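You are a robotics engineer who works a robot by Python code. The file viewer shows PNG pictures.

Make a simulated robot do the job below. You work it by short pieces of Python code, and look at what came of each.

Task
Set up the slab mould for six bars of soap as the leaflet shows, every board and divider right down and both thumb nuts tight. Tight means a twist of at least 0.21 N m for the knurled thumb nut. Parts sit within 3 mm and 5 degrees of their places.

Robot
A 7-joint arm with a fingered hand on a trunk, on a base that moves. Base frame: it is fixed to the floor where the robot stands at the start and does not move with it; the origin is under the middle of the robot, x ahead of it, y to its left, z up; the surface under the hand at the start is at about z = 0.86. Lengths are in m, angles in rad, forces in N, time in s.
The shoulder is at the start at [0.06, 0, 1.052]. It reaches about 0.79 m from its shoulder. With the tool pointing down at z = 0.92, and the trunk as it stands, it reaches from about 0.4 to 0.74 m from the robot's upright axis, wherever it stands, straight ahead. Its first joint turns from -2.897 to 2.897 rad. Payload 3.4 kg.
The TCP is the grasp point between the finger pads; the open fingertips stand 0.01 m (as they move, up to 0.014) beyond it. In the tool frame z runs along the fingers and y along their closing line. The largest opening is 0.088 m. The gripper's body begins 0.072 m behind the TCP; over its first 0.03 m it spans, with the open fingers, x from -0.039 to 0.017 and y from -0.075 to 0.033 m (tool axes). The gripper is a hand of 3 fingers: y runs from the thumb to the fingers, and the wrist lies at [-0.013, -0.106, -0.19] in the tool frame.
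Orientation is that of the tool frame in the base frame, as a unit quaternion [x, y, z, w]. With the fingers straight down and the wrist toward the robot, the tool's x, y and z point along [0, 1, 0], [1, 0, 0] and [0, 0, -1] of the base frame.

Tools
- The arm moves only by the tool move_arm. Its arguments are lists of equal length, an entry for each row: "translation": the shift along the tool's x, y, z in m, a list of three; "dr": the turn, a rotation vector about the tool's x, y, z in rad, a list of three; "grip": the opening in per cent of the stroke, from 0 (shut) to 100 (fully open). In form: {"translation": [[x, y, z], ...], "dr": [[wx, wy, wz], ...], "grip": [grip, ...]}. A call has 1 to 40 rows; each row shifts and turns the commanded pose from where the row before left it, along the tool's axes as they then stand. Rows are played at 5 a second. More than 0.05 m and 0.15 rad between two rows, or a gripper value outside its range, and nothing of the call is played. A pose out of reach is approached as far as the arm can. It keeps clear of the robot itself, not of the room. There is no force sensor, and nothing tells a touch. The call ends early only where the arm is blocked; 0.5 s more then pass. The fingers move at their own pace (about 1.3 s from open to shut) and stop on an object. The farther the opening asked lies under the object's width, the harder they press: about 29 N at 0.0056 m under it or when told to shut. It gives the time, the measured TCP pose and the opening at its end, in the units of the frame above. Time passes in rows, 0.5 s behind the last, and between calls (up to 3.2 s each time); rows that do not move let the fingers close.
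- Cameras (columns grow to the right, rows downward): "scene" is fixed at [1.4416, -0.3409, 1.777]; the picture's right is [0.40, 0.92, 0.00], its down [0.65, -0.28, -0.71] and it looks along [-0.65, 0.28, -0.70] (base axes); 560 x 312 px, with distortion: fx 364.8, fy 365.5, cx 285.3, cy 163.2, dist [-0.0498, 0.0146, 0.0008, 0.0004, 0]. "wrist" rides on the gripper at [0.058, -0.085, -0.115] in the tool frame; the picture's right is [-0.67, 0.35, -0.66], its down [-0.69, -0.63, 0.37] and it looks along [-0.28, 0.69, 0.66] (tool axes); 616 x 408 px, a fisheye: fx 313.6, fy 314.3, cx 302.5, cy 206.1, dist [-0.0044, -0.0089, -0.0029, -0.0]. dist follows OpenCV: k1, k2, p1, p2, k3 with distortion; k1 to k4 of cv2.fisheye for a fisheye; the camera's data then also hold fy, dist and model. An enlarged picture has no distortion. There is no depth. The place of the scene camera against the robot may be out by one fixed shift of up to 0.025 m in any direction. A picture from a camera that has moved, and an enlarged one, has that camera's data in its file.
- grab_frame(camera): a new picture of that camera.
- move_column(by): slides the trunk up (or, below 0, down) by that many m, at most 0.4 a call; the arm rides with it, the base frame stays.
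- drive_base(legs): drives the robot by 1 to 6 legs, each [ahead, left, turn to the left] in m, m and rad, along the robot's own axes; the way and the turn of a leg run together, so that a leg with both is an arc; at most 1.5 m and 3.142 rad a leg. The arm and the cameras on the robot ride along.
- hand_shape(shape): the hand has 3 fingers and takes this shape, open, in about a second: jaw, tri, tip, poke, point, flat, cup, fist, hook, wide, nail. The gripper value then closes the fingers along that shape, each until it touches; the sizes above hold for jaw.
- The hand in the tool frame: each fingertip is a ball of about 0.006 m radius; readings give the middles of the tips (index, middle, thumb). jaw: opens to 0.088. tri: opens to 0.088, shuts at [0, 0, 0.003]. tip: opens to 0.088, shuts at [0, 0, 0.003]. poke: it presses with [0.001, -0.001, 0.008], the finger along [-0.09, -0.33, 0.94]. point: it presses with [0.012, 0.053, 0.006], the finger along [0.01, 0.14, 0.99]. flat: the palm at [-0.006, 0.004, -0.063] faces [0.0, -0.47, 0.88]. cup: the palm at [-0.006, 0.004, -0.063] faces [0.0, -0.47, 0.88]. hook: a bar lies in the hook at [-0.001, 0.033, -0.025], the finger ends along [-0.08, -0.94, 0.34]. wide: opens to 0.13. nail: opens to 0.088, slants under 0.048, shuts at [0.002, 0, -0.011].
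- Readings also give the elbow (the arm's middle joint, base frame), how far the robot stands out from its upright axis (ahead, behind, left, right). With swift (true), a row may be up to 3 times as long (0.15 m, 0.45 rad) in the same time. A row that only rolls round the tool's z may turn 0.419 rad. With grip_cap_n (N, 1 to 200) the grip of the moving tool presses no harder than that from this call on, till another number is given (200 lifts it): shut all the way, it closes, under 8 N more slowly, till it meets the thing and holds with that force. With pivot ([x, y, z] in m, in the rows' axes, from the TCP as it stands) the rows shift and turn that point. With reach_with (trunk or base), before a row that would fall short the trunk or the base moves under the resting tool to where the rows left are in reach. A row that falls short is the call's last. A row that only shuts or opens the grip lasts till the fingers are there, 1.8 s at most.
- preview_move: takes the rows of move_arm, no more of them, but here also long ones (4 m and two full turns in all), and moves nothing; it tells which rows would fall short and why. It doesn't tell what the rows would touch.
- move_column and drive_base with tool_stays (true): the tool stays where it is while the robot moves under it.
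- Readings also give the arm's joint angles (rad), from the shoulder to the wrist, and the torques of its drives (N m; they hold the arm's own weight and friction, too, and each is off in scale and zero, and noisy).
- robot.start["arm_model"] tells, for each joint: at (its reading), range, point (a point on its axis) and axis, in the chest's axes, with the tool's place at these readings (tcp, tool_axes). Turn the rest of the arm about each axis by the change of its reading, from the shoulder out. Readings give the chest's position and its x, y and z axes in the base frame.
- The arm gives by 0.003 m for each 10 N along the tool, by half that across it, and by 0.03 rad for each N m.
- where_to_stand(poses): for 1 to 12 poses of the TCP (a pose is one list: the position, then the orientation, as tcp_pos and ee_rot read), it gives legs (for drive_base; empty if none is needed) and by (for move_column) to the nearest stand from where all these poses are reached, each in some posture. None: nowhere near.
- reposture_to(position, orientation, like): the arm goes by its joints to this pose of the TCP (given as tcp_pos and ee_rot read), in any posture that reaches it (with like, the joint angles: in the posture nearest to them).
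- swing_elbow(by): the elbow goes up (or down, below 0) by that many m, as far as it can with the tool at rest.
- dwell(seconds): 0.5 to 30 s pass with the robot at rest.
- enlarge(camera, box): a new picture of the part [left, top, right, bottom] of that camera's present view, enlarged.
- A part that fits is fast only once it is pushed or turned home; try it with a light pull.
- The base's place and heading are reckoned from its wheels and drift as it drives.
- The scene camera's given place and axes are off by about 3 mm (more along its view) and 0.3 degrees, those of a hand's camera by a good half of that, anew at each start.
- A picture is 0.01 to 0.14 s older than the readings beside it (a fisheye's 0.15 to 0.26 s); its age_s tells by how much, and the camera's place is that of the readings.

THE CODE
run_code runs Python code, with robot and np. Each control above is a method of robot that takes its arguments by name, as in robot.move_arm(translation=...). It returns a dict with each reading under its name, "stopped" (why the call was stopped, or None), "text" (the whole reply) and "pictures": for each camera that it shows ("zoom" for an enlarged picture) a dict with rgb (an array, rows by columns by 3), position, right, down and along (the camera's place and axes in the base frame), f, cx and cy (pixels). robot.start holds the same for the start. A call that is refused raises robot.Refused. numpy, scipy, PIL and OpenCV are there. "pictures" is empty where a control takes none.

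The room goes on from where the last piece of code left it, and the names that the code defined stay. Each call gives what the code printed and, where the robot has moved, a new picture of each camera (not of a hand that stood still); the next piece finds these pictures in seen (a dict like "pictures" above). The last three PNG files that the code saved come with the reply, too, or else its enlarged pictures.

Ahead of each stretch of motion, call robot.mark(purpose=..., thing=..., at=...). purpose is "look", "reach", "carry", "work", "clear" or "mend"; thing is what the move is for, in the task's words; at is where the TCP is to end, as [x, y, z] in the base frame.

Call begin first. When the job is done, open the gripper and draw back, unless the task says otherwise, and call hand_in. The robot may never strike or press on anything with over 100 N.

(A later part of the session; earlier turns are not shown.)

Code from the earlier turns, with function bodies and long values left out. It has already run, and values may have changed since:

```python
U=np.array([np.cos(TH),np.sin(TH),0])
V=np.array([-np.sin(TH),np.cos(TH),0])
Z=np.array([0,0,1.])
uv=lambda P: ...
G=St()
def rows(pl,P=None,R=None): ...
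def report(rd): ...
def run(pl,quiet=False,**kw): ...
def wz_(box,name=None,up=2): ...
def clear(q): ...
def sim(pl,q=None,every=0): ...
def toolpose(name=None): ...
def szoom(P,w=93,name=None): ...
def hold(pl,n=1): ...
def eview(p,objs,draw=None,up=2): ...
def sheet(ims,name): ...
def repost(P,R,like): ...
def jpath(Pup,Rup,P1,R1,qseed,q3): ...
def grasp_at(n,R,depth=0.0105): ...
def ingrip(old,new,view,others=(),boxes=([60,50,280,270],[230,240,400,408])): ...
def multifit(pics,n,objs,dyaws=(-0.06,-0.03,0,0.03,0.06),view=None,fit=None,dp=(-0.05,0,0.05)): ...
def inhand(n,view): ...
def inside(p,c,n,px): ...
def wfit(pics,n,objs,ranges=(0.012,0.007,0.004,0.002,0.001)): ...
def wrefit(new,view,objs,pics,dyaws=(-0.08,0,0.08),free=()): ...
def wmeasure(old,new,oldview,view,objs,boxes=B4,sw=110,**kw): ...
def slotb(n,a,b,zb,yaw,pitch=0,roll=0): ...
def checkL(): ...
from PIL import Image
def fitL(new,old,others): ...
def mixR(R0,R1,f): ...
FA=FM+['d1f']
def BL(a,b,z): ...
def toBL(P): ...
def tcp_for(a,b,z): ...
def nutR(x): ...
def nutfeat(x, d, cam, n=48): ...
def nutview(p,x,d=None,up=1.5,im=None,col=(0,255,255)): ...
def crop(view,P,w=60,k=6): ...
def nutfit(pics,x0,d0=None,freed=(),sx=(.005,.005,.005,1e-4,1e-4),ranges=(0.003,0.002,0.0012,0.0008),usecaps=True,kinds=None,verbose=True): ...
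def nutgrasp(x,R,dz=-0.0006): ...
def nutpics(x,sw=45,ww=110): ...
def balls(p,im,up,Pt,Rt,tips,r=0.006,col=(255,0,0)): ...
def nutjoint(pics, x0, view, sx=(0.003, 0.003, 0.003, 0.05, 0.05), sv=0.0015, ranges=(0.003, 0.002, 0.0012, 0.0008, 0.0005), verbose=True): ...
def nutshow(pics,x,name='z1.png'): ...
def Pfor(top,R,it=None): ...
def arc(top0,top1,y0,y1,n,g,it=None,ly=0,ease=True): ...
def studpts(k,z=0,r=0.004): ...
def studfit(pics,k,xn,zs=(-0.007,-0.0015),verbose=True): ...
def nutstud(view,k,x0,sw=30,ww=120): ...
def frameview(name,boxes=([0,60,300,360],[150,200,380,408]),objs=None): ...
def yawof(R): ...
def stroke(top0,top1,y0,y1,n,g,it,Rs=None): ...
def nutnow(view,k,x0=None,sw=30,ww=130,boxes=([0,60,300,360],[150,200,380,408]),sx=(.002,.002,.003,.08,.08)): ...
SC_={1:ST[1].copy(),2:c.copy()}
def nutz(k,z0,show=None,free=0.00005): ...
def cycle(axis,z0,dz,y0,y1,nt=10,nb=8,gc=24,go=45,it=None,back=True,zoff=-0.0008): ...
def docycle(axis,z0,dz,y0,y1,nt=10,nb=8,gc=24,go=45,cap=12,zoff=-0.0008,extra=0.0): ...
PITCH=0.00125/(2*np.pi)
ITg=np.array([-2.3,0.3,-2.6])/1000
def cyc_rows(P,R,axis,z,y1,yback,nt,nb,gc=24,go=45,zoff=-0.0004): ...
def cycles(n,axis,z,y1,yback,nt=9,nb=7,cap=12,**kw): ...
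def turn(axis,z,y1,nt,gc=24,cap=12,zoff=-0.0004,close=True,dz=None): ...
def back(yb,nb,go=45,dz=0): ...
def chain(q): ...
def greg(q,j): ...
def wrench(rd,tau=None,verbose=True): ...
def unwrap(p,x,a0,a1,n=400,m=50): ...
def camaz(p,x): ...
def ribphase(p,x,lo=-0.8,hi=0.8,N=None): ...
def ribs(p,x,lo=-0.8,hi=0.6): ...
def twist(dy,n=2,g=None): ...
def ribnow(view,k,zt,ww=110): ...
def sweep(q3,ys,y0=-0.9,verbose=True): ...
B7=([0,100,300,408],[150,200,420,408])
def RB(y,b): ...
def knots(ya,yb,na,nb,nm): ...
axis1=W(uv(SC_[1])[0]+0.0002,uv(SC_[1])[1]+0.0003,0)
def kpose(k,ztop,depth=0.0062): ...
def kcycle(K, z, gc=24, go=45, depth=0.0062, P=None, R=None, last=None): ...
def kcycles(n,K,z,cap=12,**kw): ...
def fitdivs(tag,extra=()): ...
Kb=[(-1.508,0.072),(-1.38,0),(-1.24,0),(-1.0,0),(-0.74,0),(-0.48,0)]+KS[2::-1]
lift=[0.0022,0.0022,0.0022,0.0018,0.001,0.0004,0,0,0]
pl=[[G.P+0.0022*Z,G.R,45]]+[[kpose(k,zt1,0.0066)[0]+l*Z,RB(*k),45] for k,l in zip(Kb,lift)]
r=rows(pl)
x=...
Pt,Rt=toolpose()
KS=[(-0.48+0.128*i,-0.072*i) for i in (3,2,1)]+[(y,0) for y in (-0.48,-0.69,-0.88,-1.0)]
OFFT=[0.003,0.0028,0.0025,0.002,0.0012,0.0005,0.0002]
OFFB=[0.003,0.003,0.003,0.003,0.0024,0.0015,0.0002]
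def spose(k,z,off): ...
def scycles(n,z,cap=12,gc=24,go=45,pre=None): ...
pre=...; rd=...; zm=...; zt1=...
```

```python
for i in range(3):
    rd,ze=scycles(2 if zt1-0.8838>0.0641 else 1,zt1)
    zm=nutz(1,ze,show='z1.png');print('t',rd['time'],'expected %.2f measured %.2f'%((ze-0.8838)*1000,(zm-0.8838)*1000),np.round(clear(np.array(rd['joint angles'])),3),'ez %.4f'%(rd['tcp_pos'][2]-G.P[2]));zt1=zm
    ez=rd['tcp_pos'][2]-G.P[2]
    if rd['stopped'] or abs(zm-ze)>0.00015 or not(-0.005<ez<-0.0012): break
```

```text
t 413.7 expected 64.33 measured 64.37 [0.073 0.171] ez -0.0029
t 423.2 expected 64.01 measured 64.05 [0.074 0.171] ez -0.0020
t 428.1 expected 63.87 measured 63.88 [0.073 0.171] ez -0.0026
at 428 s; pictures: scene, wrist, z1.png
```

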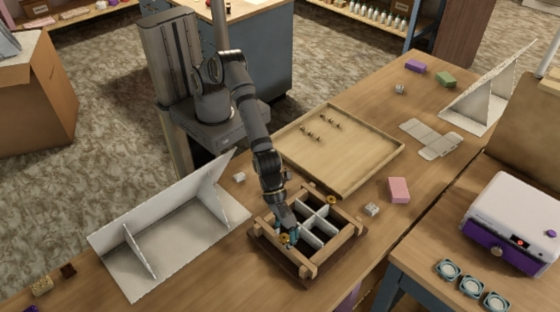

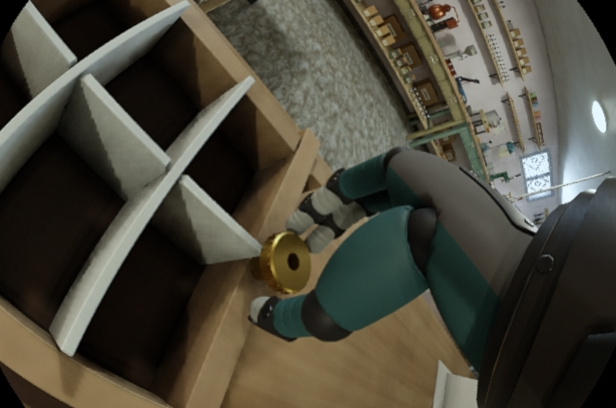

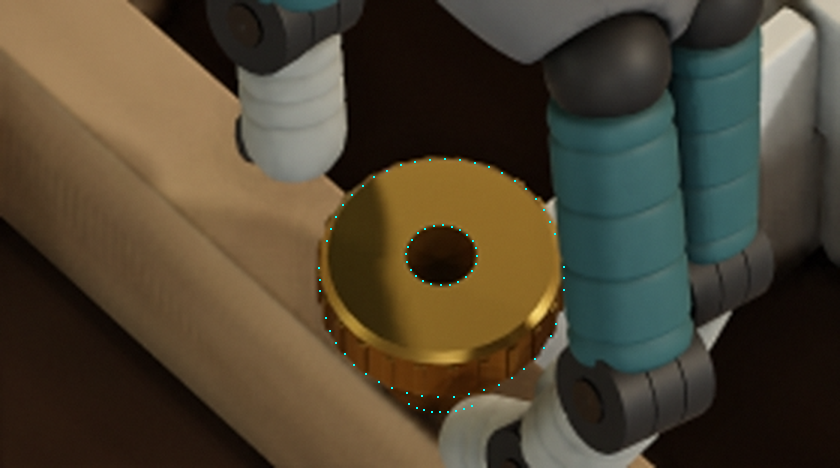

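```python
for i in range(4):
    rd,ze=scycles(1,zt1)
    zs_=[nutz(1,ze,show='z1.png') for _ in range(2)];zm=np.mean(zs_);print('t',rd['time'],'expected %.2f measured %.2f'%((ze-0.8838)*1000,(zm-0.8838)*1000),(np.array(zs_)-0.8838)*1000,np.round(clear(np.array(rd['joint angles'])),3),'ez %.4f'%(rd['tcp_pos'][2]-G.P[2]));zt1=zm
    ez=rd['tcp_pos'][2]-G.P[2]
    if rd['stopped'] or abs(zm-ze)>0.00008 or not(-0.005<ez<-0.001): break
```

```text
t 433.0 expected 63.70 measured 63.72 [63.7243 63.7202] [0.075 0.173] ez -0.0041
t 437.7 expected 63.54 measured 63.54 [63.5542 63.521 ] [0.074 0.171] ez -0.0028
t 442.9 expected 63.36 measured 63.44 [63.4503 63.4389] [0.073 0.171] ez -0.0035
at 443 s; pictures: scene, wrist, z1.png
```

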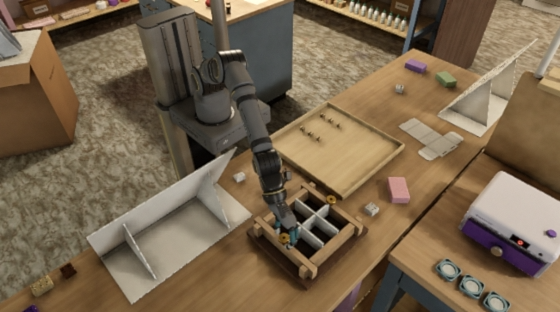

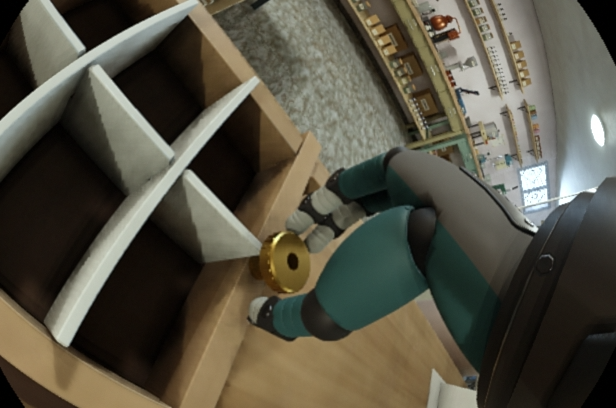

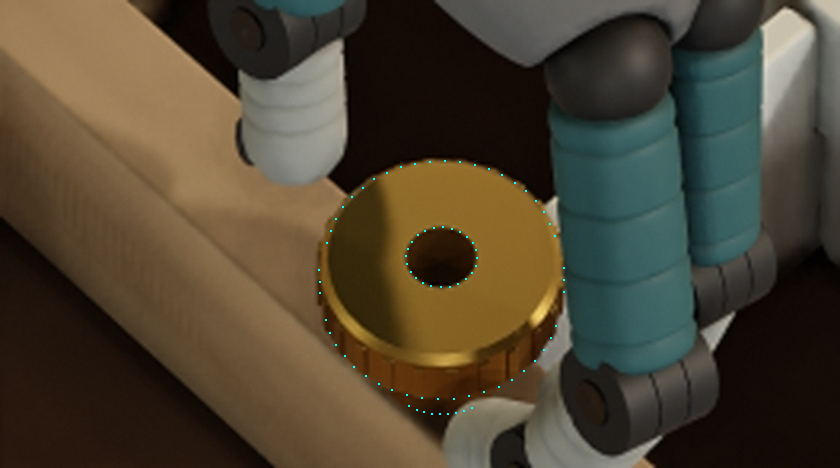

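```python
ks=[(-0.215,-0.144),(-0.335,-0.072),(-0.455,0)]
pl=hold([[*spose(k,zt1,o),45] for k,o in zip(ks,(0.0026,0.002,0.0012))],1)
robot.mark(purpose='work',thing='second thumb nut, tighten',at=[float(v) for v in pl[-1][0]])
rd=run(pl);wrench(rd);print(clear(np.array(rd['joint angles'])))
```

```text
t 444.0 stopped None uvz [ 0.8232 -0.4537  0.9417] err mm(uvz) [-2.7662 -1.8156 -3.1446] rot err [ 0.0033 -0.003  -0.0048] gap 0.0391
  q [0.14, 0.869, -0.316, 1.239, 0.262, 0.429, 0.024] tau [-0.44, -12.07, -1.64, -4.71, -0.09, -0.39, 0.06] elbow [ 0.4579 -0.3043  1.2492] chest z 1.1064
dtau [-0.27  0.18 -0.21 -0.05 -0.04  0.05  0.01] F(tool) [-0.  -0.3 -0.1] M [ 0.002 -0.048  0.044] +-0.070
(np.float64(0.07431201920483503), np.float64(0.18649637435258748))
at 444 s; pictures: scene, wrist
```

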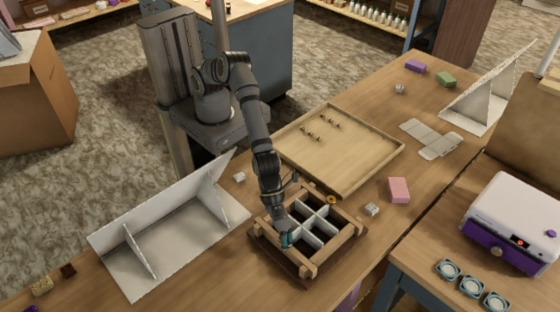

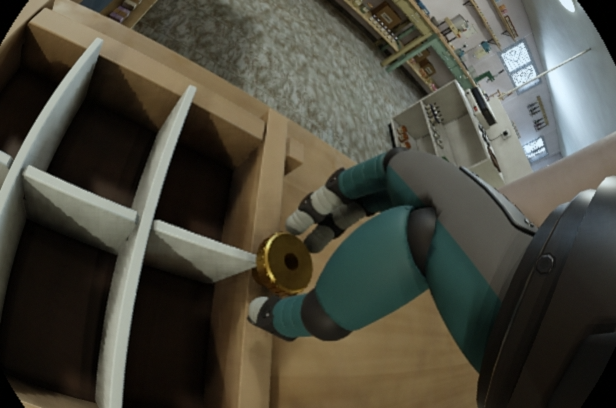

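```python
def ribnow(view,k,zt,ww=115,boxes=B7):
    frameview(view,boxes);x0=np.r_[uv(SC_[k])[:2],zt,0,0];pics=nutpics(x0-[0,0,0.002,0,0],sw=26,ww=ww)
    x,it=nutjoint(pics,x0,view,sx=(.0003,.0003,.0002,.01,.01),sv=0.001,verbose=False);ph,amp,im=ribs(pics[1],x);print('rib phase %.3f amp %.1f'%(ph,amp),'nut in tool',it.round(1),'nut',x)
    Pt,Rt=toolpose();print('tips',[toBL(Pt+Rt@np.array(t)).round(1) for t in G.rd['fingertips']])
    sheet([nutview(pics[0],x,up=1.2),pics[1]['rgb'],np.array(Image.fromarray(im).resize((400,150)))],'z1.png');G.pics=pics;G.it=it/1000;return ph
ph=ribnow('v77',1,zt1)
```

```text
rib phase 0.099 amp 68.9 nut in tool [ 0.2  0.8 -5.5] nut [ 0.8247 -0.4546  0.9471  0.0097  0.0013]
tips [array([  24.2, -103.8,   54.8]), array([  17.3, -117.4,   55.2]), array([-24.7, -85.4,  55.1])]
at 444 s; pictures: z1.png
```

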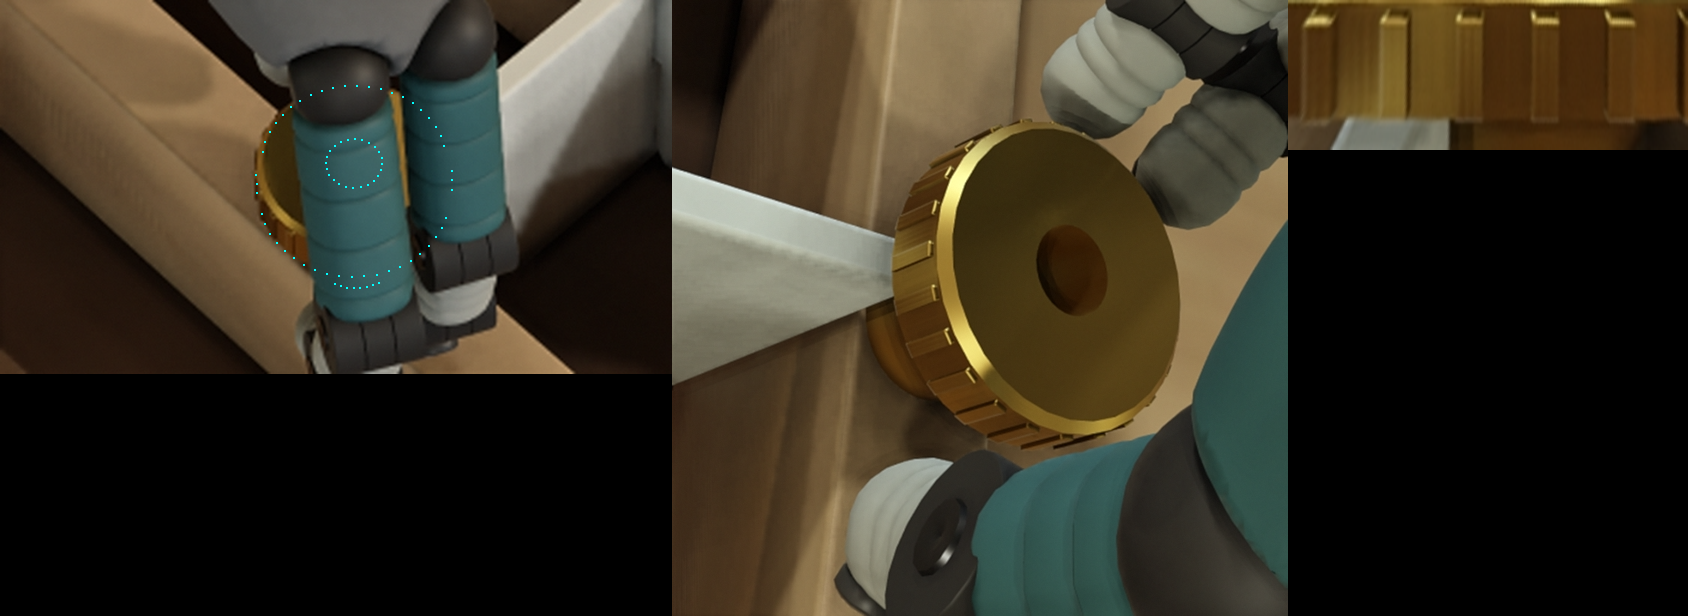

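```python
Pn=G.P+G.R@np.array([0.0024,0.0004,-0.0018])
rd=run([[Pn,G.R,45],[Pn,G.R,45],[Pn,G.R,12]],quiet=True,grip_cap_n=200);print(rd['fingertips'],rd['finger_gap']);report(rd);w=wrench(rd)
def twist2(dy,shift,n=2):
    y=yawof(G.R);t=G.P+G.R@ITg;rd=run(hold(stroke(t,t+shift,y,y-dy,n,G.g,ITg,G.R),1),quiet=True);print('t',rd['time'],'yaw %.2f'%(y-dy),rd['fingertips'],rd['finger_gap'],rd['stopped'],'err',uv(np.array(rd['tcp_pos'])-G.P)*1000);return wrench(rd)
print(uv(G.P+G.R@ITg-axis1),zt1)
w=twist2(0.25,-G.R@w[:3]*0.0002-0.0005*Z-0.0005*U-0.0005*V)
```

```text
[[0.0058, 0.0172, 0.0031], [-0.0095, 0.0175, 0.0031], [-0.001, -0.0171, 0.0018]] 0.0224
t 445.8 stopped None uvz [ 0.8233 -0.4526  0.9437] err mm(uvz) [-4.0678 -2.661  -2.9446] rot err [ 0.0019  0.0007 -0.0048] gap 0.0224
  q [0.134, 0.867, -0.319, 1.234, 0.258, 0.436, 0.028] tau [1.21, -13.42, -2.11, -5.52, -0.17, -0.84, -0.05] elbow [ 0.4609 -0.3027  1.2474] chest z 1.1064
dtau [ 1.38 -1.16 -0.67 -0.85 -0.12 -0.39 -0.1 ] F(tool) [-1.4  1.4 -1.5] M [ 0.016  0.081 -0.149] +-0.070
[0.0018 0.002  0.9492] 0.9472445723250857
t 447.0 yaw -0.71 [[0.0074, 0.0167, 0.0035], [-0.0089, 0.0177, 0.0021], [-0.0005, -0.0165, 0.002]] 0.0216 None err [-4.3215 -2.3694 -2.4424]
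dtau [ 1.26  0.35 -1.28  0.14 -0.31 -0.25 -0.  ] F(tool) [-1.5  2.5  0.5] M [-0.025 -0.048  0.063] +-0.067
at 447 s; pictures: scene, wrist
```

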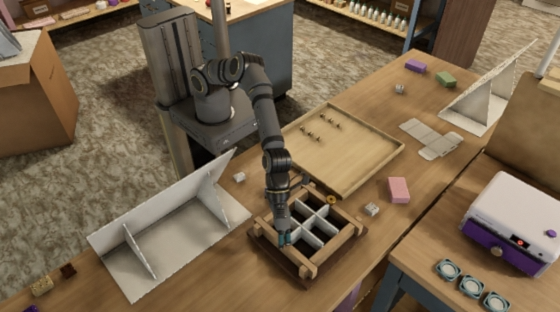

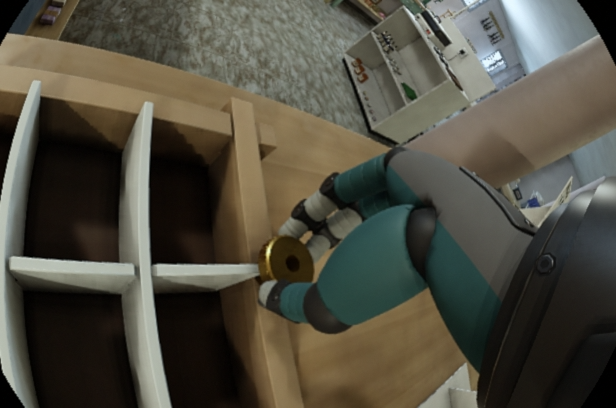

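```python
ph=ribnow('v78',1,zt1)
```

```text
rib phase -0.048 amp 49.4 nut in tool [-1.7  1.4 -4.2] nut [ 0.8243 -0.4547  0.9472 -0.009   0.0058]
tips [array([  16.9, -101.8,   55.7]), array([   6.8, -114.7,   57.1]), array([-13.2, -85.7,  57.2])]
at 447 s; pictures: z1.png
```

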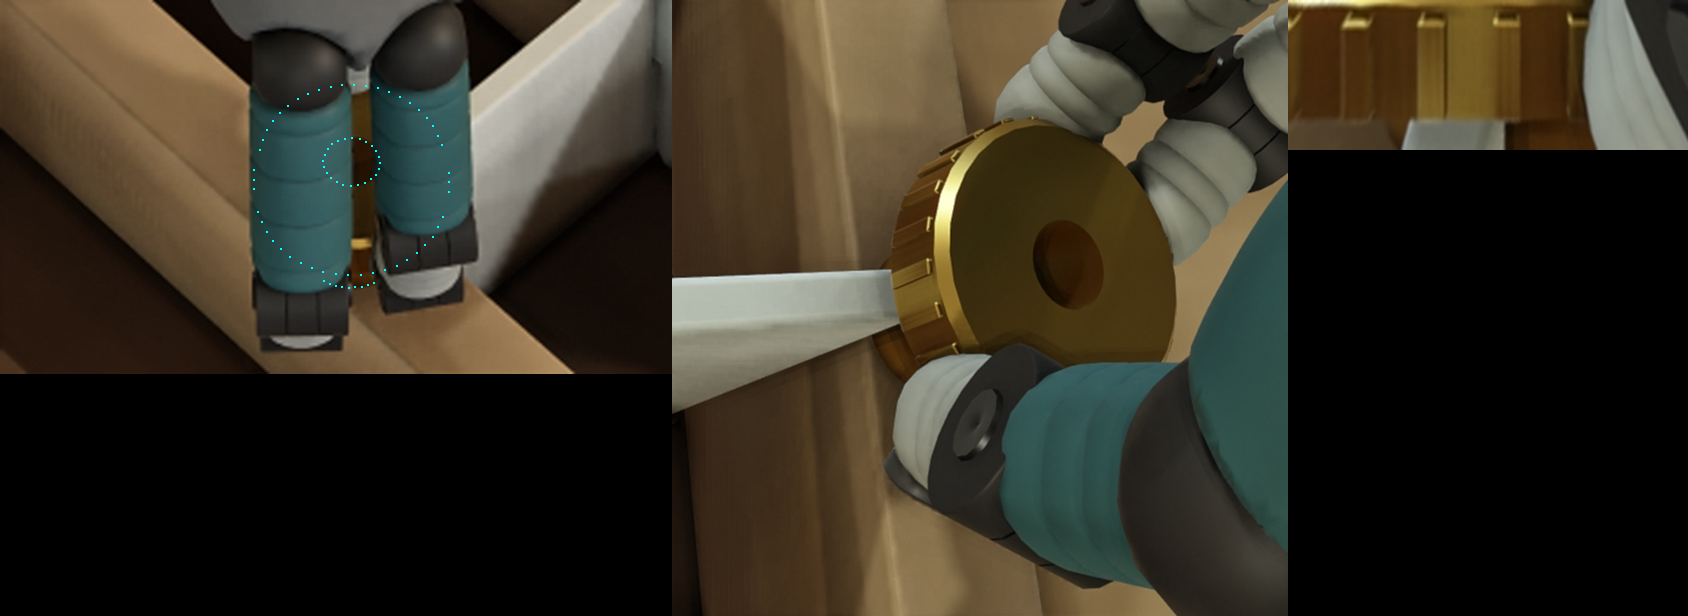

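```python
w=twist2(0.25,-G.R@w[:3]*0.0002-0.0003*Z)
```

```text
t 448.0 yaw -0.96 [[0.0074, 0.0167, 0.0035], [-0.0089, 0.0177, 0.0021], [-0.0015, -0.0157, 0.002]] 0.021 None err [-2.8781 -1.1654 -3.0449]
dtau [ 1.62 -0.52 -1.51  0.38 -0.43 -0.1  -0.01] F(tool) [-2.   1.9 -1.2] M [-0.009  0.003  0.029] +-0.064
at 448 s; pictures: scene, wrist
```

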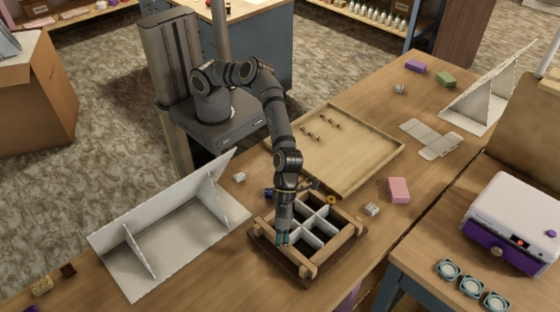

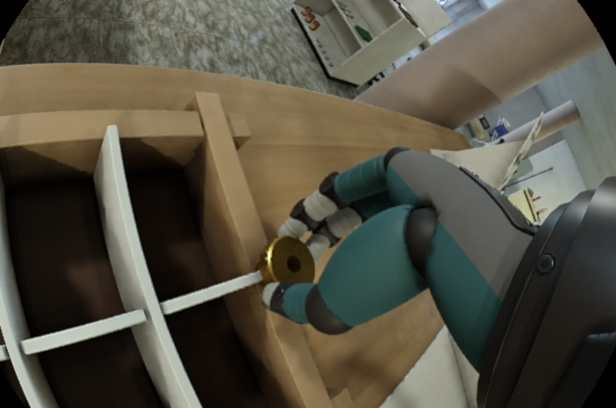

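```python
ph=ribnow('v79',1,zt1)
```

```text
rib phase 0.073 amp 60.5 nut in tool [-2.2  1.5 -4.5] nut [ 0.8246 -0.4545  0.9472  0.005  -0.0018]
tips [array([  16.1, -105.4,   55.3]), array([   3.3, -115.5,   56.8]), array([ -9.5, -83.7,  56.9])]
at 448 s; pictures: z1.png
```

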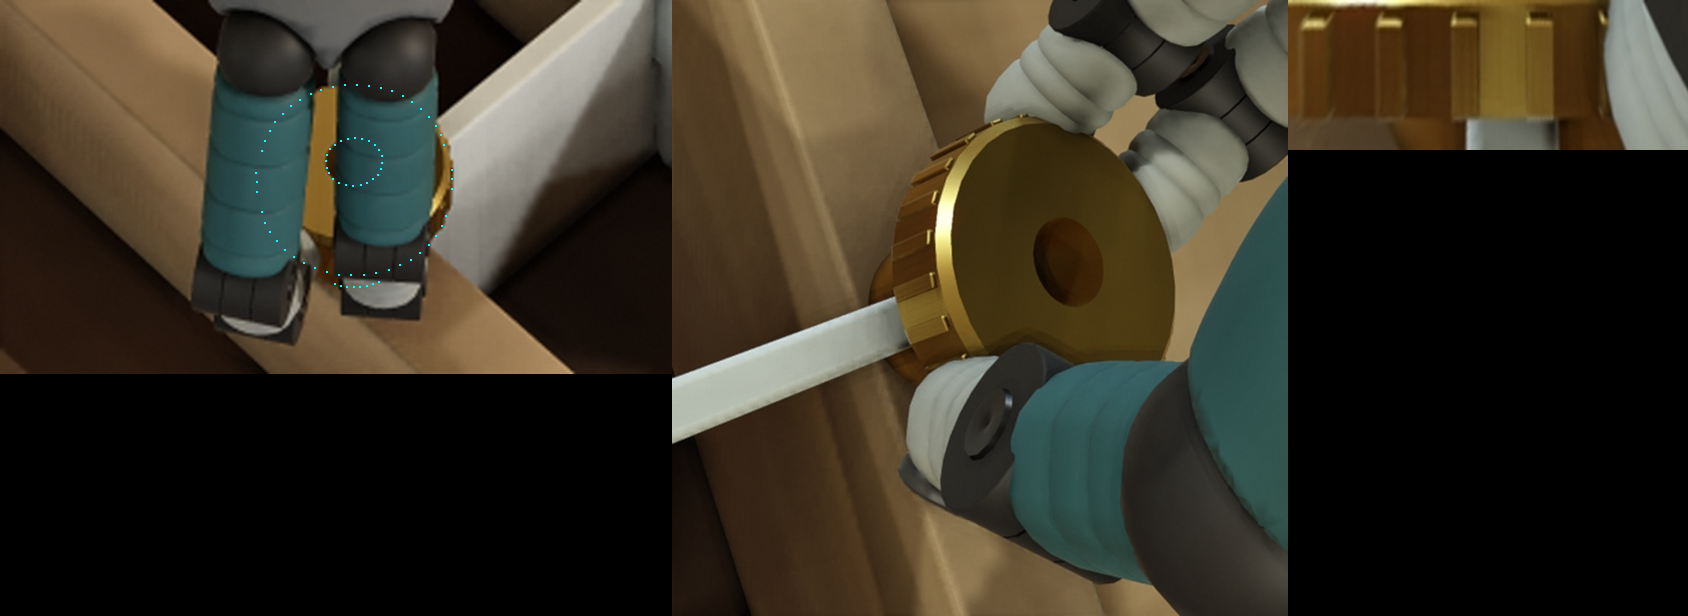

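```python
w=twist2(0.22,-G.R@w[:3]*0.0001+0.0003*Z)
```

```text
t 448.8 yaw -1.18 [[0.0051, 0.0169, 0.0032], [-0.0101, 0.0171, 0.0015], [-0.0006, -0.0172, 0.002]] 0.021 None err [-2.3027 -2.2353 -2.5275]
dtau [ 1.65 -0.58 -1.48  0.11 -0.41  0.02  0.15] F(tool) [-1.2  2.  -1.7] M [ 0.01  -0.004  0.204] +-0.063
at 449 s; pictures: scene, wrist
```

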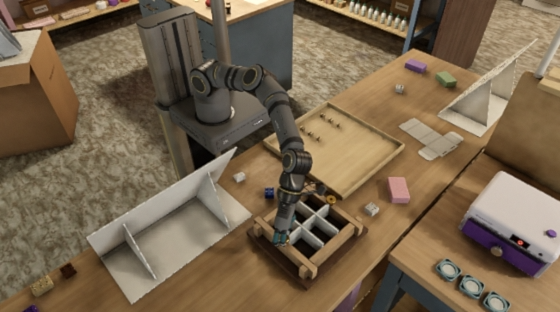

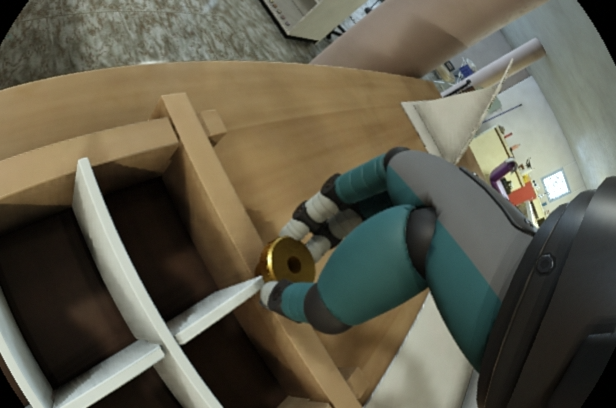

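```python
ph=ribnow('v80',1,zt1)
```

```text
rib phase 0.095 amp 71.0 nut in tool [-2.4  1.2 -4.7] nut [ 0.8247 -0.4545  0.9472  0.006  -0.0049]
tips [array([  12.7, -110. ,   55.4]), array([  -1.3, -116. ,   57.2]), array([ -5.6, -80.7,  56.6])]
at 449 s; pictures: z1.png
```

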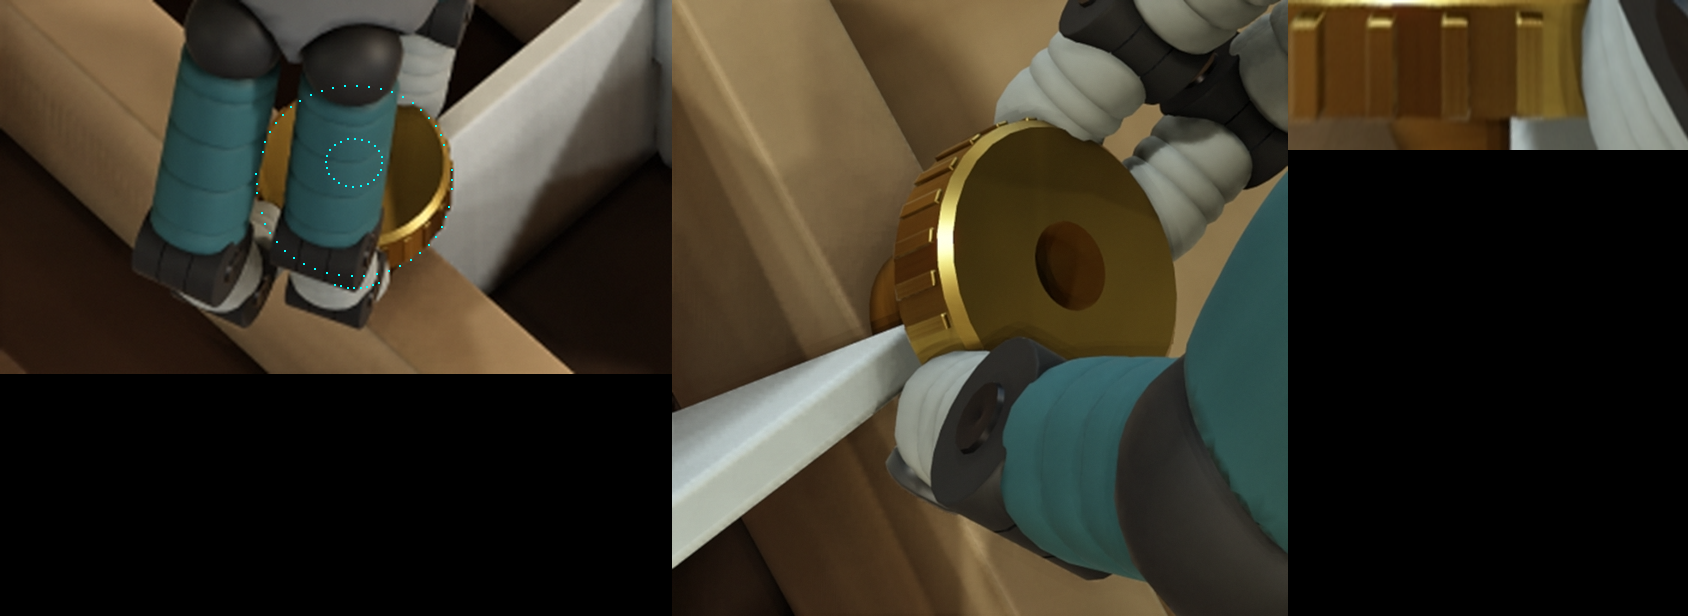

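```python
t=G.P+G.R@ITg;print(uv(t-axis1),zt1)
tN=axis1+0.0018*U+0.0020*V+(zt1+0.0026)*Z
pl=[[G.P,G.R,45]]+hold(stroke(t,tN,yawof(G.R),-0.455,4,45,ITg,G.R),1)
rd=run(pl);wrench(rd);print(clear(np.array(rd['joint angles'])))
```

```text
[0.0011 0.0027 0.9484] 0.9472445723250857
t 451.3 stopped None uvz [ 0.8227 -0.4518  0.9448] err mm(uvz) [-4.6026 -1.9284 -2.4446] rot err [ 0.0026 -0.0011 -0.0019] gap 0.0401
  q [0.112, 0.874, -0.356, 1.232, 0.316, 0.442, -0.007] tau [-0.32, -12.39, -1.58, -4.78, -0.13, -0.51, -0.02] elbow [ 0.4588 -0.2973  1.2501] chest z 1.1071
dtau [-0.15 -0.22  0.02 -0.15 -0.09 -0.07 -0.07] F(tool) [ 0.   0.1 -0.3] M [-0.008 -0.039 -0.073] +-0.070
(np.float64(0.07783025321459963), np.float64(0.1874320690204453))
at 451 s; pictures: scene, wrist
```

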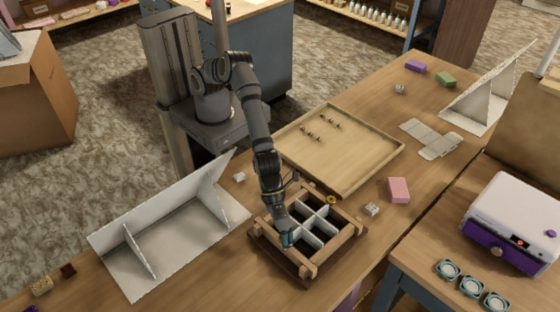

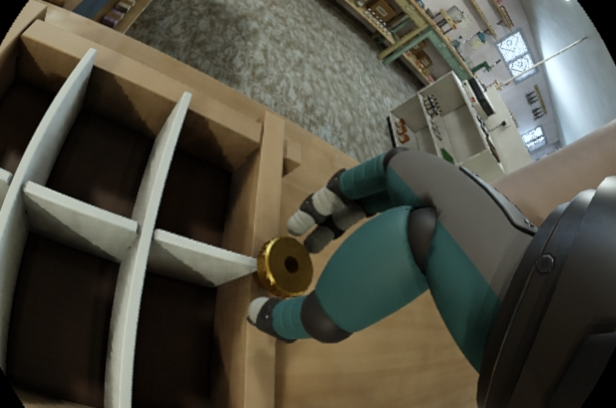

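```python
ph=ribnow('v81',1,zt1)
```

```text
rib phase 0.067 amp 62.8 nut in tool [-1.6  0.9 -3.6] nut [ 0.8244 -0.4546  0.9472 -0.0021  0.0056]
tips [array([  25.3, -104.1,   57.4]), array([  18.3, -117.2,   55.4]), array([-24.4, -84.3,  57.6])]
at 451 s; pictures: z1.png
```

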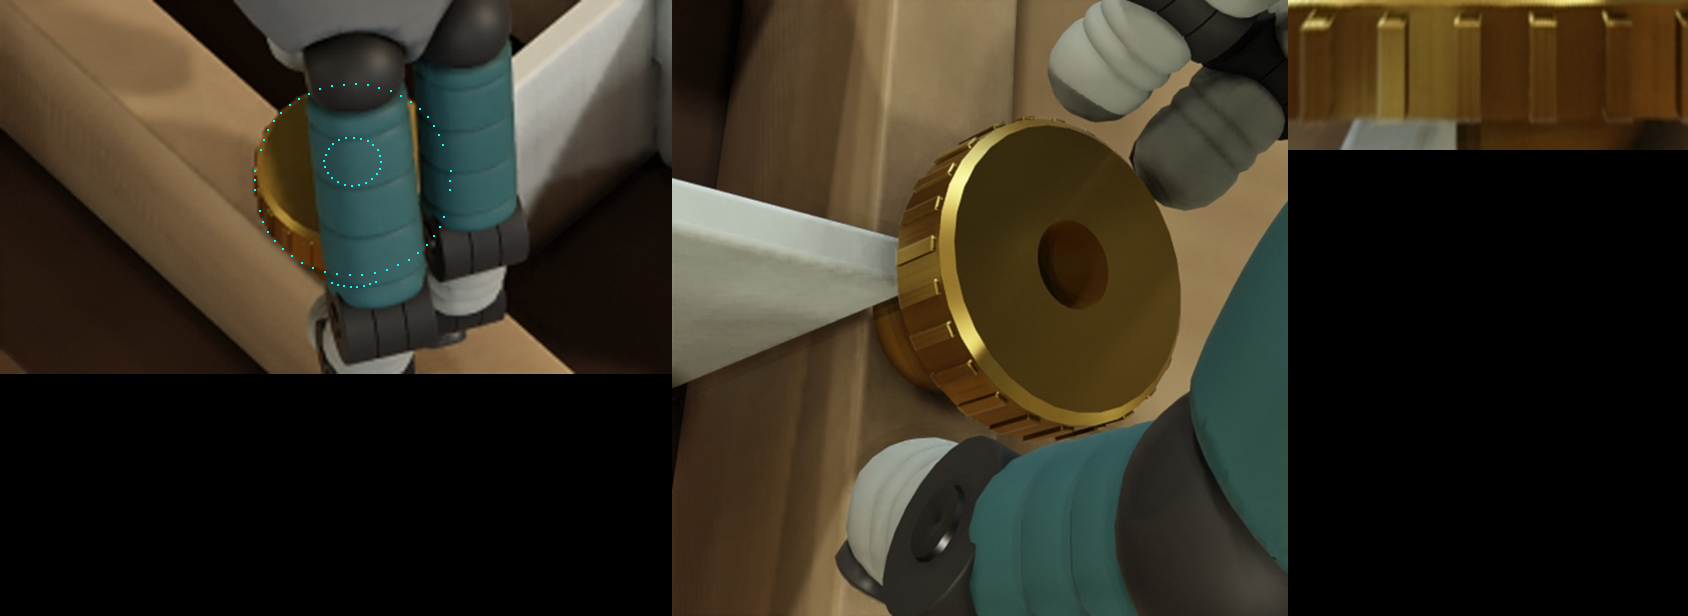

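```python
rd=run([[G.P,G.R,10]],quiet=True,grip_cap_n=200);print(rd['fingertips'],rd['finger_gap']);w=wrench(rd)
w=twist2(0.36,-0.0004*U-0.0004*Z,n=3)
```

```text
[[0.0045, 0.0164, 0.0033], [-0.0092, 0.0158, 0.0033], [0.0013, -0.017, 0.0017]] 0.0219
dtau [ 0.15 -0.2  -0.56 -0.25 -0.12  0.09 -0.01] F(tool) [-0.7 -1.  -1.2] M [ 0.012 -0.045  0.042] +-0.070
t 454.1 yaw -0.82 [[0.0064, 0.0142, 0.0027], [-0.0091, 0.0168, 0.003], [-0.0055, -0.0175, 0.0007]] 0.0208 None err [-1.748  -1.8856 -4.0446]
dtau [ 2.14 -0.63 -1.95  0.5  -0.51  0.01  0.08] F(tool) [-3.1  1.3 -1.6] M [-0.038 -0.048  0.218] +-0.065
at 454 s; pictures: scene, wrist
```

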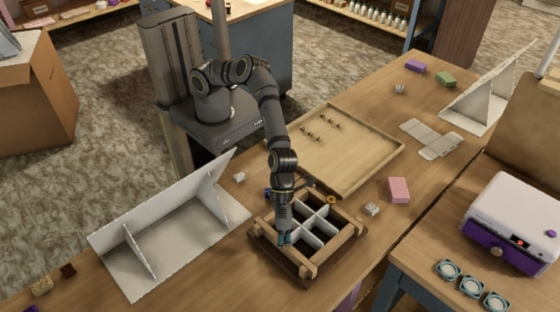

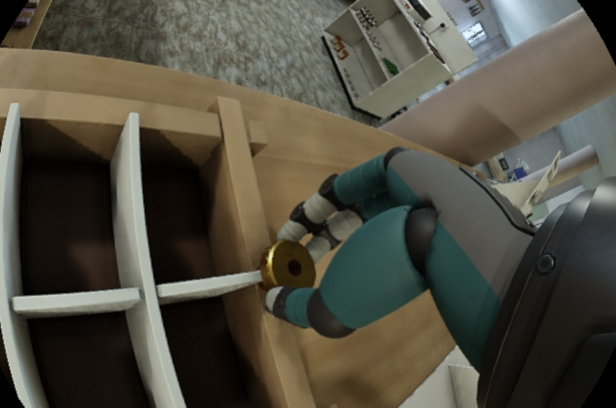

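```python
ph=ribnow('v82',1,zt1)
```

```text
rib phase 0.055 amp 64.8 nut in tool [-3.6  0.4 -4.1] nut [ 0.8246 -0.4545  0.9472  0.0108 -0.004 ]
tips [array([  16.4, -101.6,   56.5]), array([   6.7, -114. ,   56.3]), array([-13.8, -86.3,  58.6])]
at 454 s; pictures: z1.png
```

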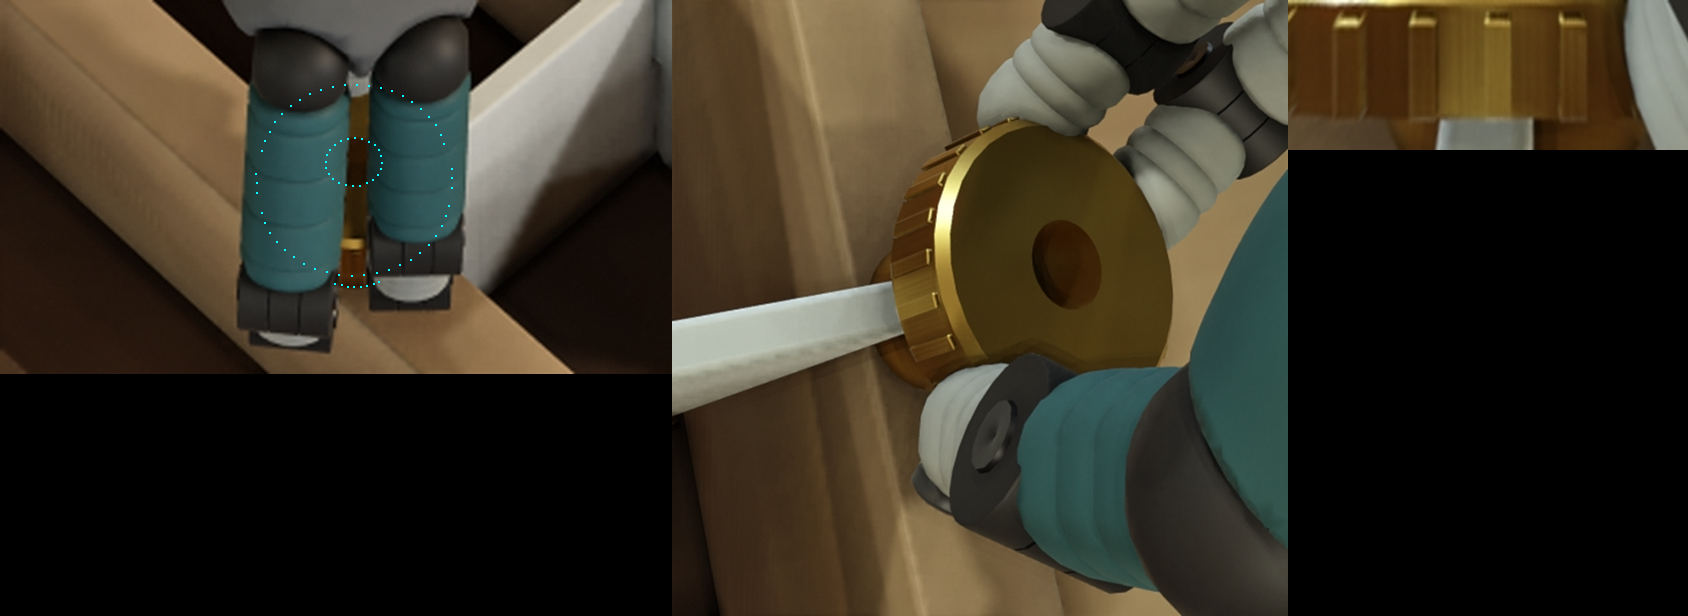

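```python
w=twist2(0.2,-G.R@w[:3]*0.0001)
```

```text
t 455.0 yaw -1.02 [[0.0065, 0.0147, 0.0028], [-0.0091, 0.0168, 0.003], [-0.0034, -0.0173, 0.0008]] 0.0204 None err [-2.2051 -2.4041 -3.6818]
dtau [ 1.49  0.07 -0.97  0.69 -0.3   0.4   0.19] F(tool) [-2.3  0.3 -0.7] M [-0.025 -0.038  0.337] +-0.063
at 455 s; pictures: scene, wrist
```

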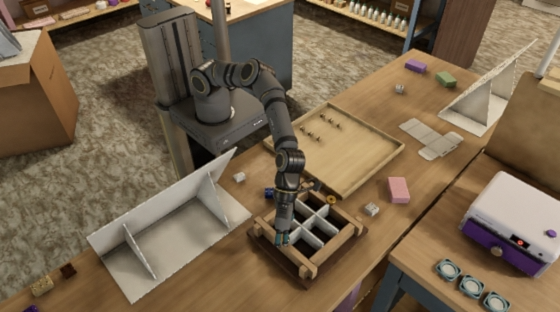

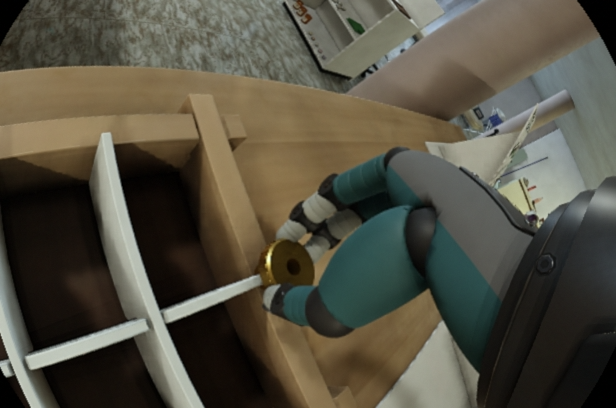

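```python
ph=ribnow('v83',1,zt1)
```

```text
rib phase -0.127 amp 61.0 nut in tool [-2.8  0.2 -4.3] nut [ 0.8245 -0.4545  0.9472  0.0107  0.0026]
tips [array([  15.2, -105.7,   56.2]), array([   3.1, -115.7,   56.1]), array([-10.2, -83.8,  58.4])]
at 455 s; pictures: z1.png
```

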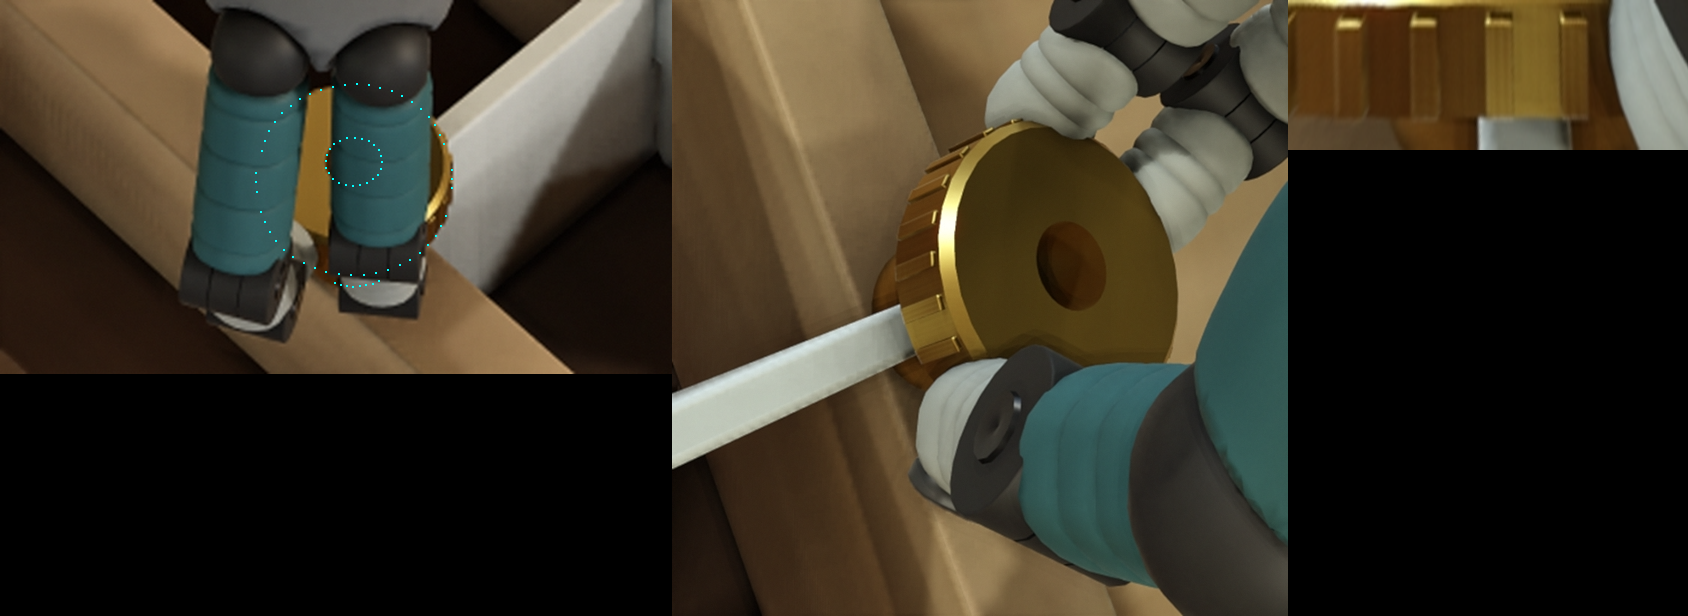

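```python
w=twist2(0.18,-G.R@w[:3]*0.0001)
rd=robot.dwell(seconds=0.5);wrench(rd)
```

```text
t 456.1 yaw -1.20 [[0.0104, 0.0139, 0.0034], [-0.0083, 0.0161, 0.0033], [-0.0005, -0.0169, 0.0016]] 0.0202 None err [-4.1832 -1.8162 -2.3107]
dtau [ 1.07 -2.38 -1.01  0.07 -0.29 -0.29  0.22] F(tool) [-0.   1.6 -2.6] M [0.    0.037 0.206] +-0.063
dtau [-2.24 -0.83  1.29 -0.17  0.49  1.11 -0.09] F(tool) [-2.7 -7.4 -2.6] M [0.043 0.021 0.035] +-0.063
at 457 s; pictures: scene, wrist
```

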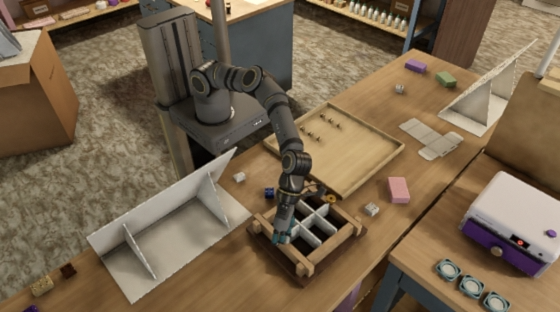

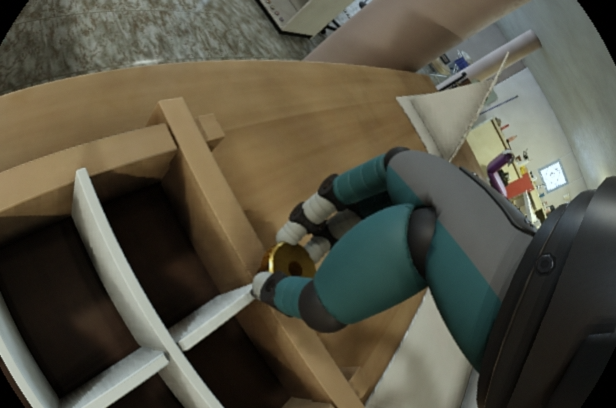

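```python
ph=ribnow('v84',1,zt1)
```

```text
rib phase -0.017 amp 3.5 nut in tool [ 0.3 -3.4 -4.2] nut [ 0.8244 -0.4546  0.9473 -0.0003 -0.0012]
tips [array([  15.2, -110.8,   55.7]), array([  -1.4, -119.7,   56. ]), array([ -6.2, -86.1,  57.6])]
at 457 s; pictures: z1.png
```

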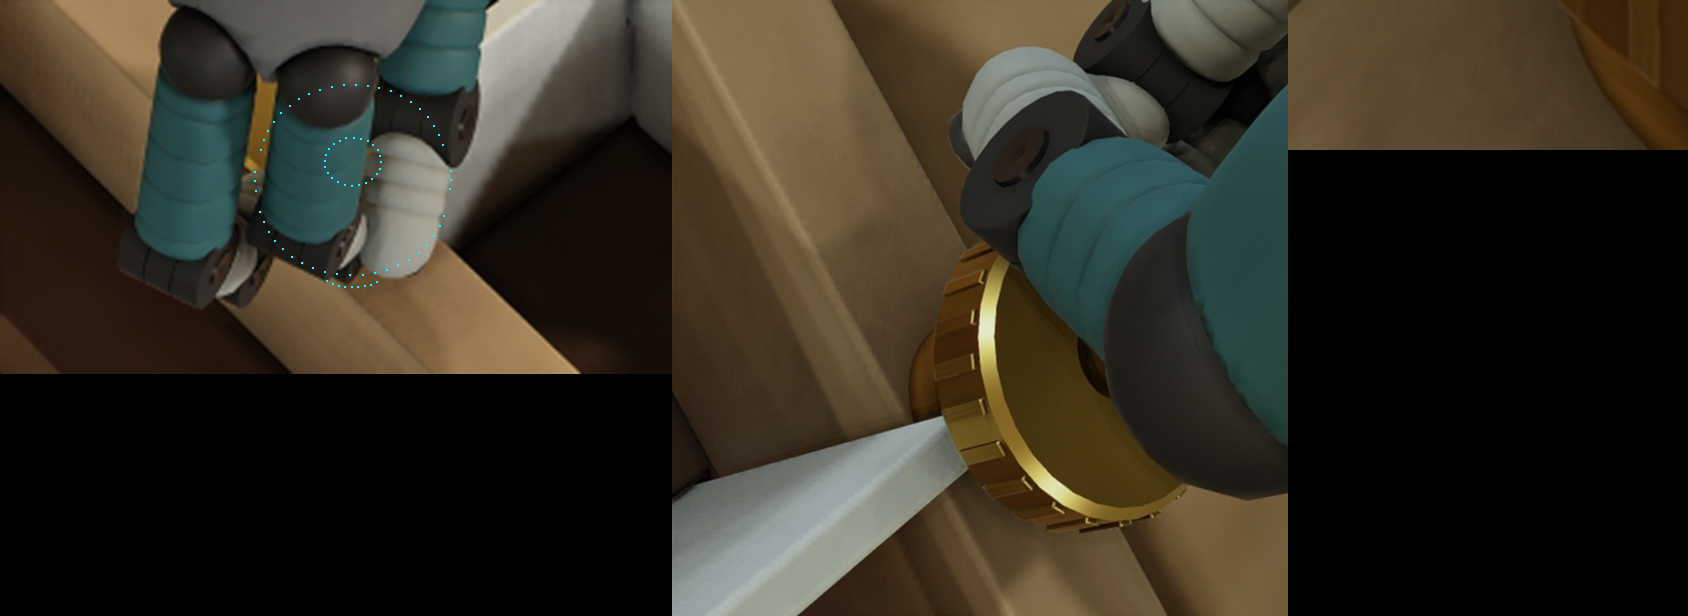

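```python
print(rd['fingertips'],rd['finger_gap']);G.rd=rd
s=szoom(BL(0,0,30),150);s2=szoom(BL(0,-98,55),40)
sheet([eview(s,FA,up=2.0),np.array(Image.fromarray(s2['rgb']).resize((840,468)))],'z1.png')
w=wz_([180,170,400,390]);sheet([w['rgb']],'z2.png')
```

```text
[[0.0043, 0.0028, -0.0018], [-0.0089, 0.009, -0.0001], [0.013, 0.0103, -0.0103]] 0.0167
at 457 s; pictures: z1.png, z2.png
```

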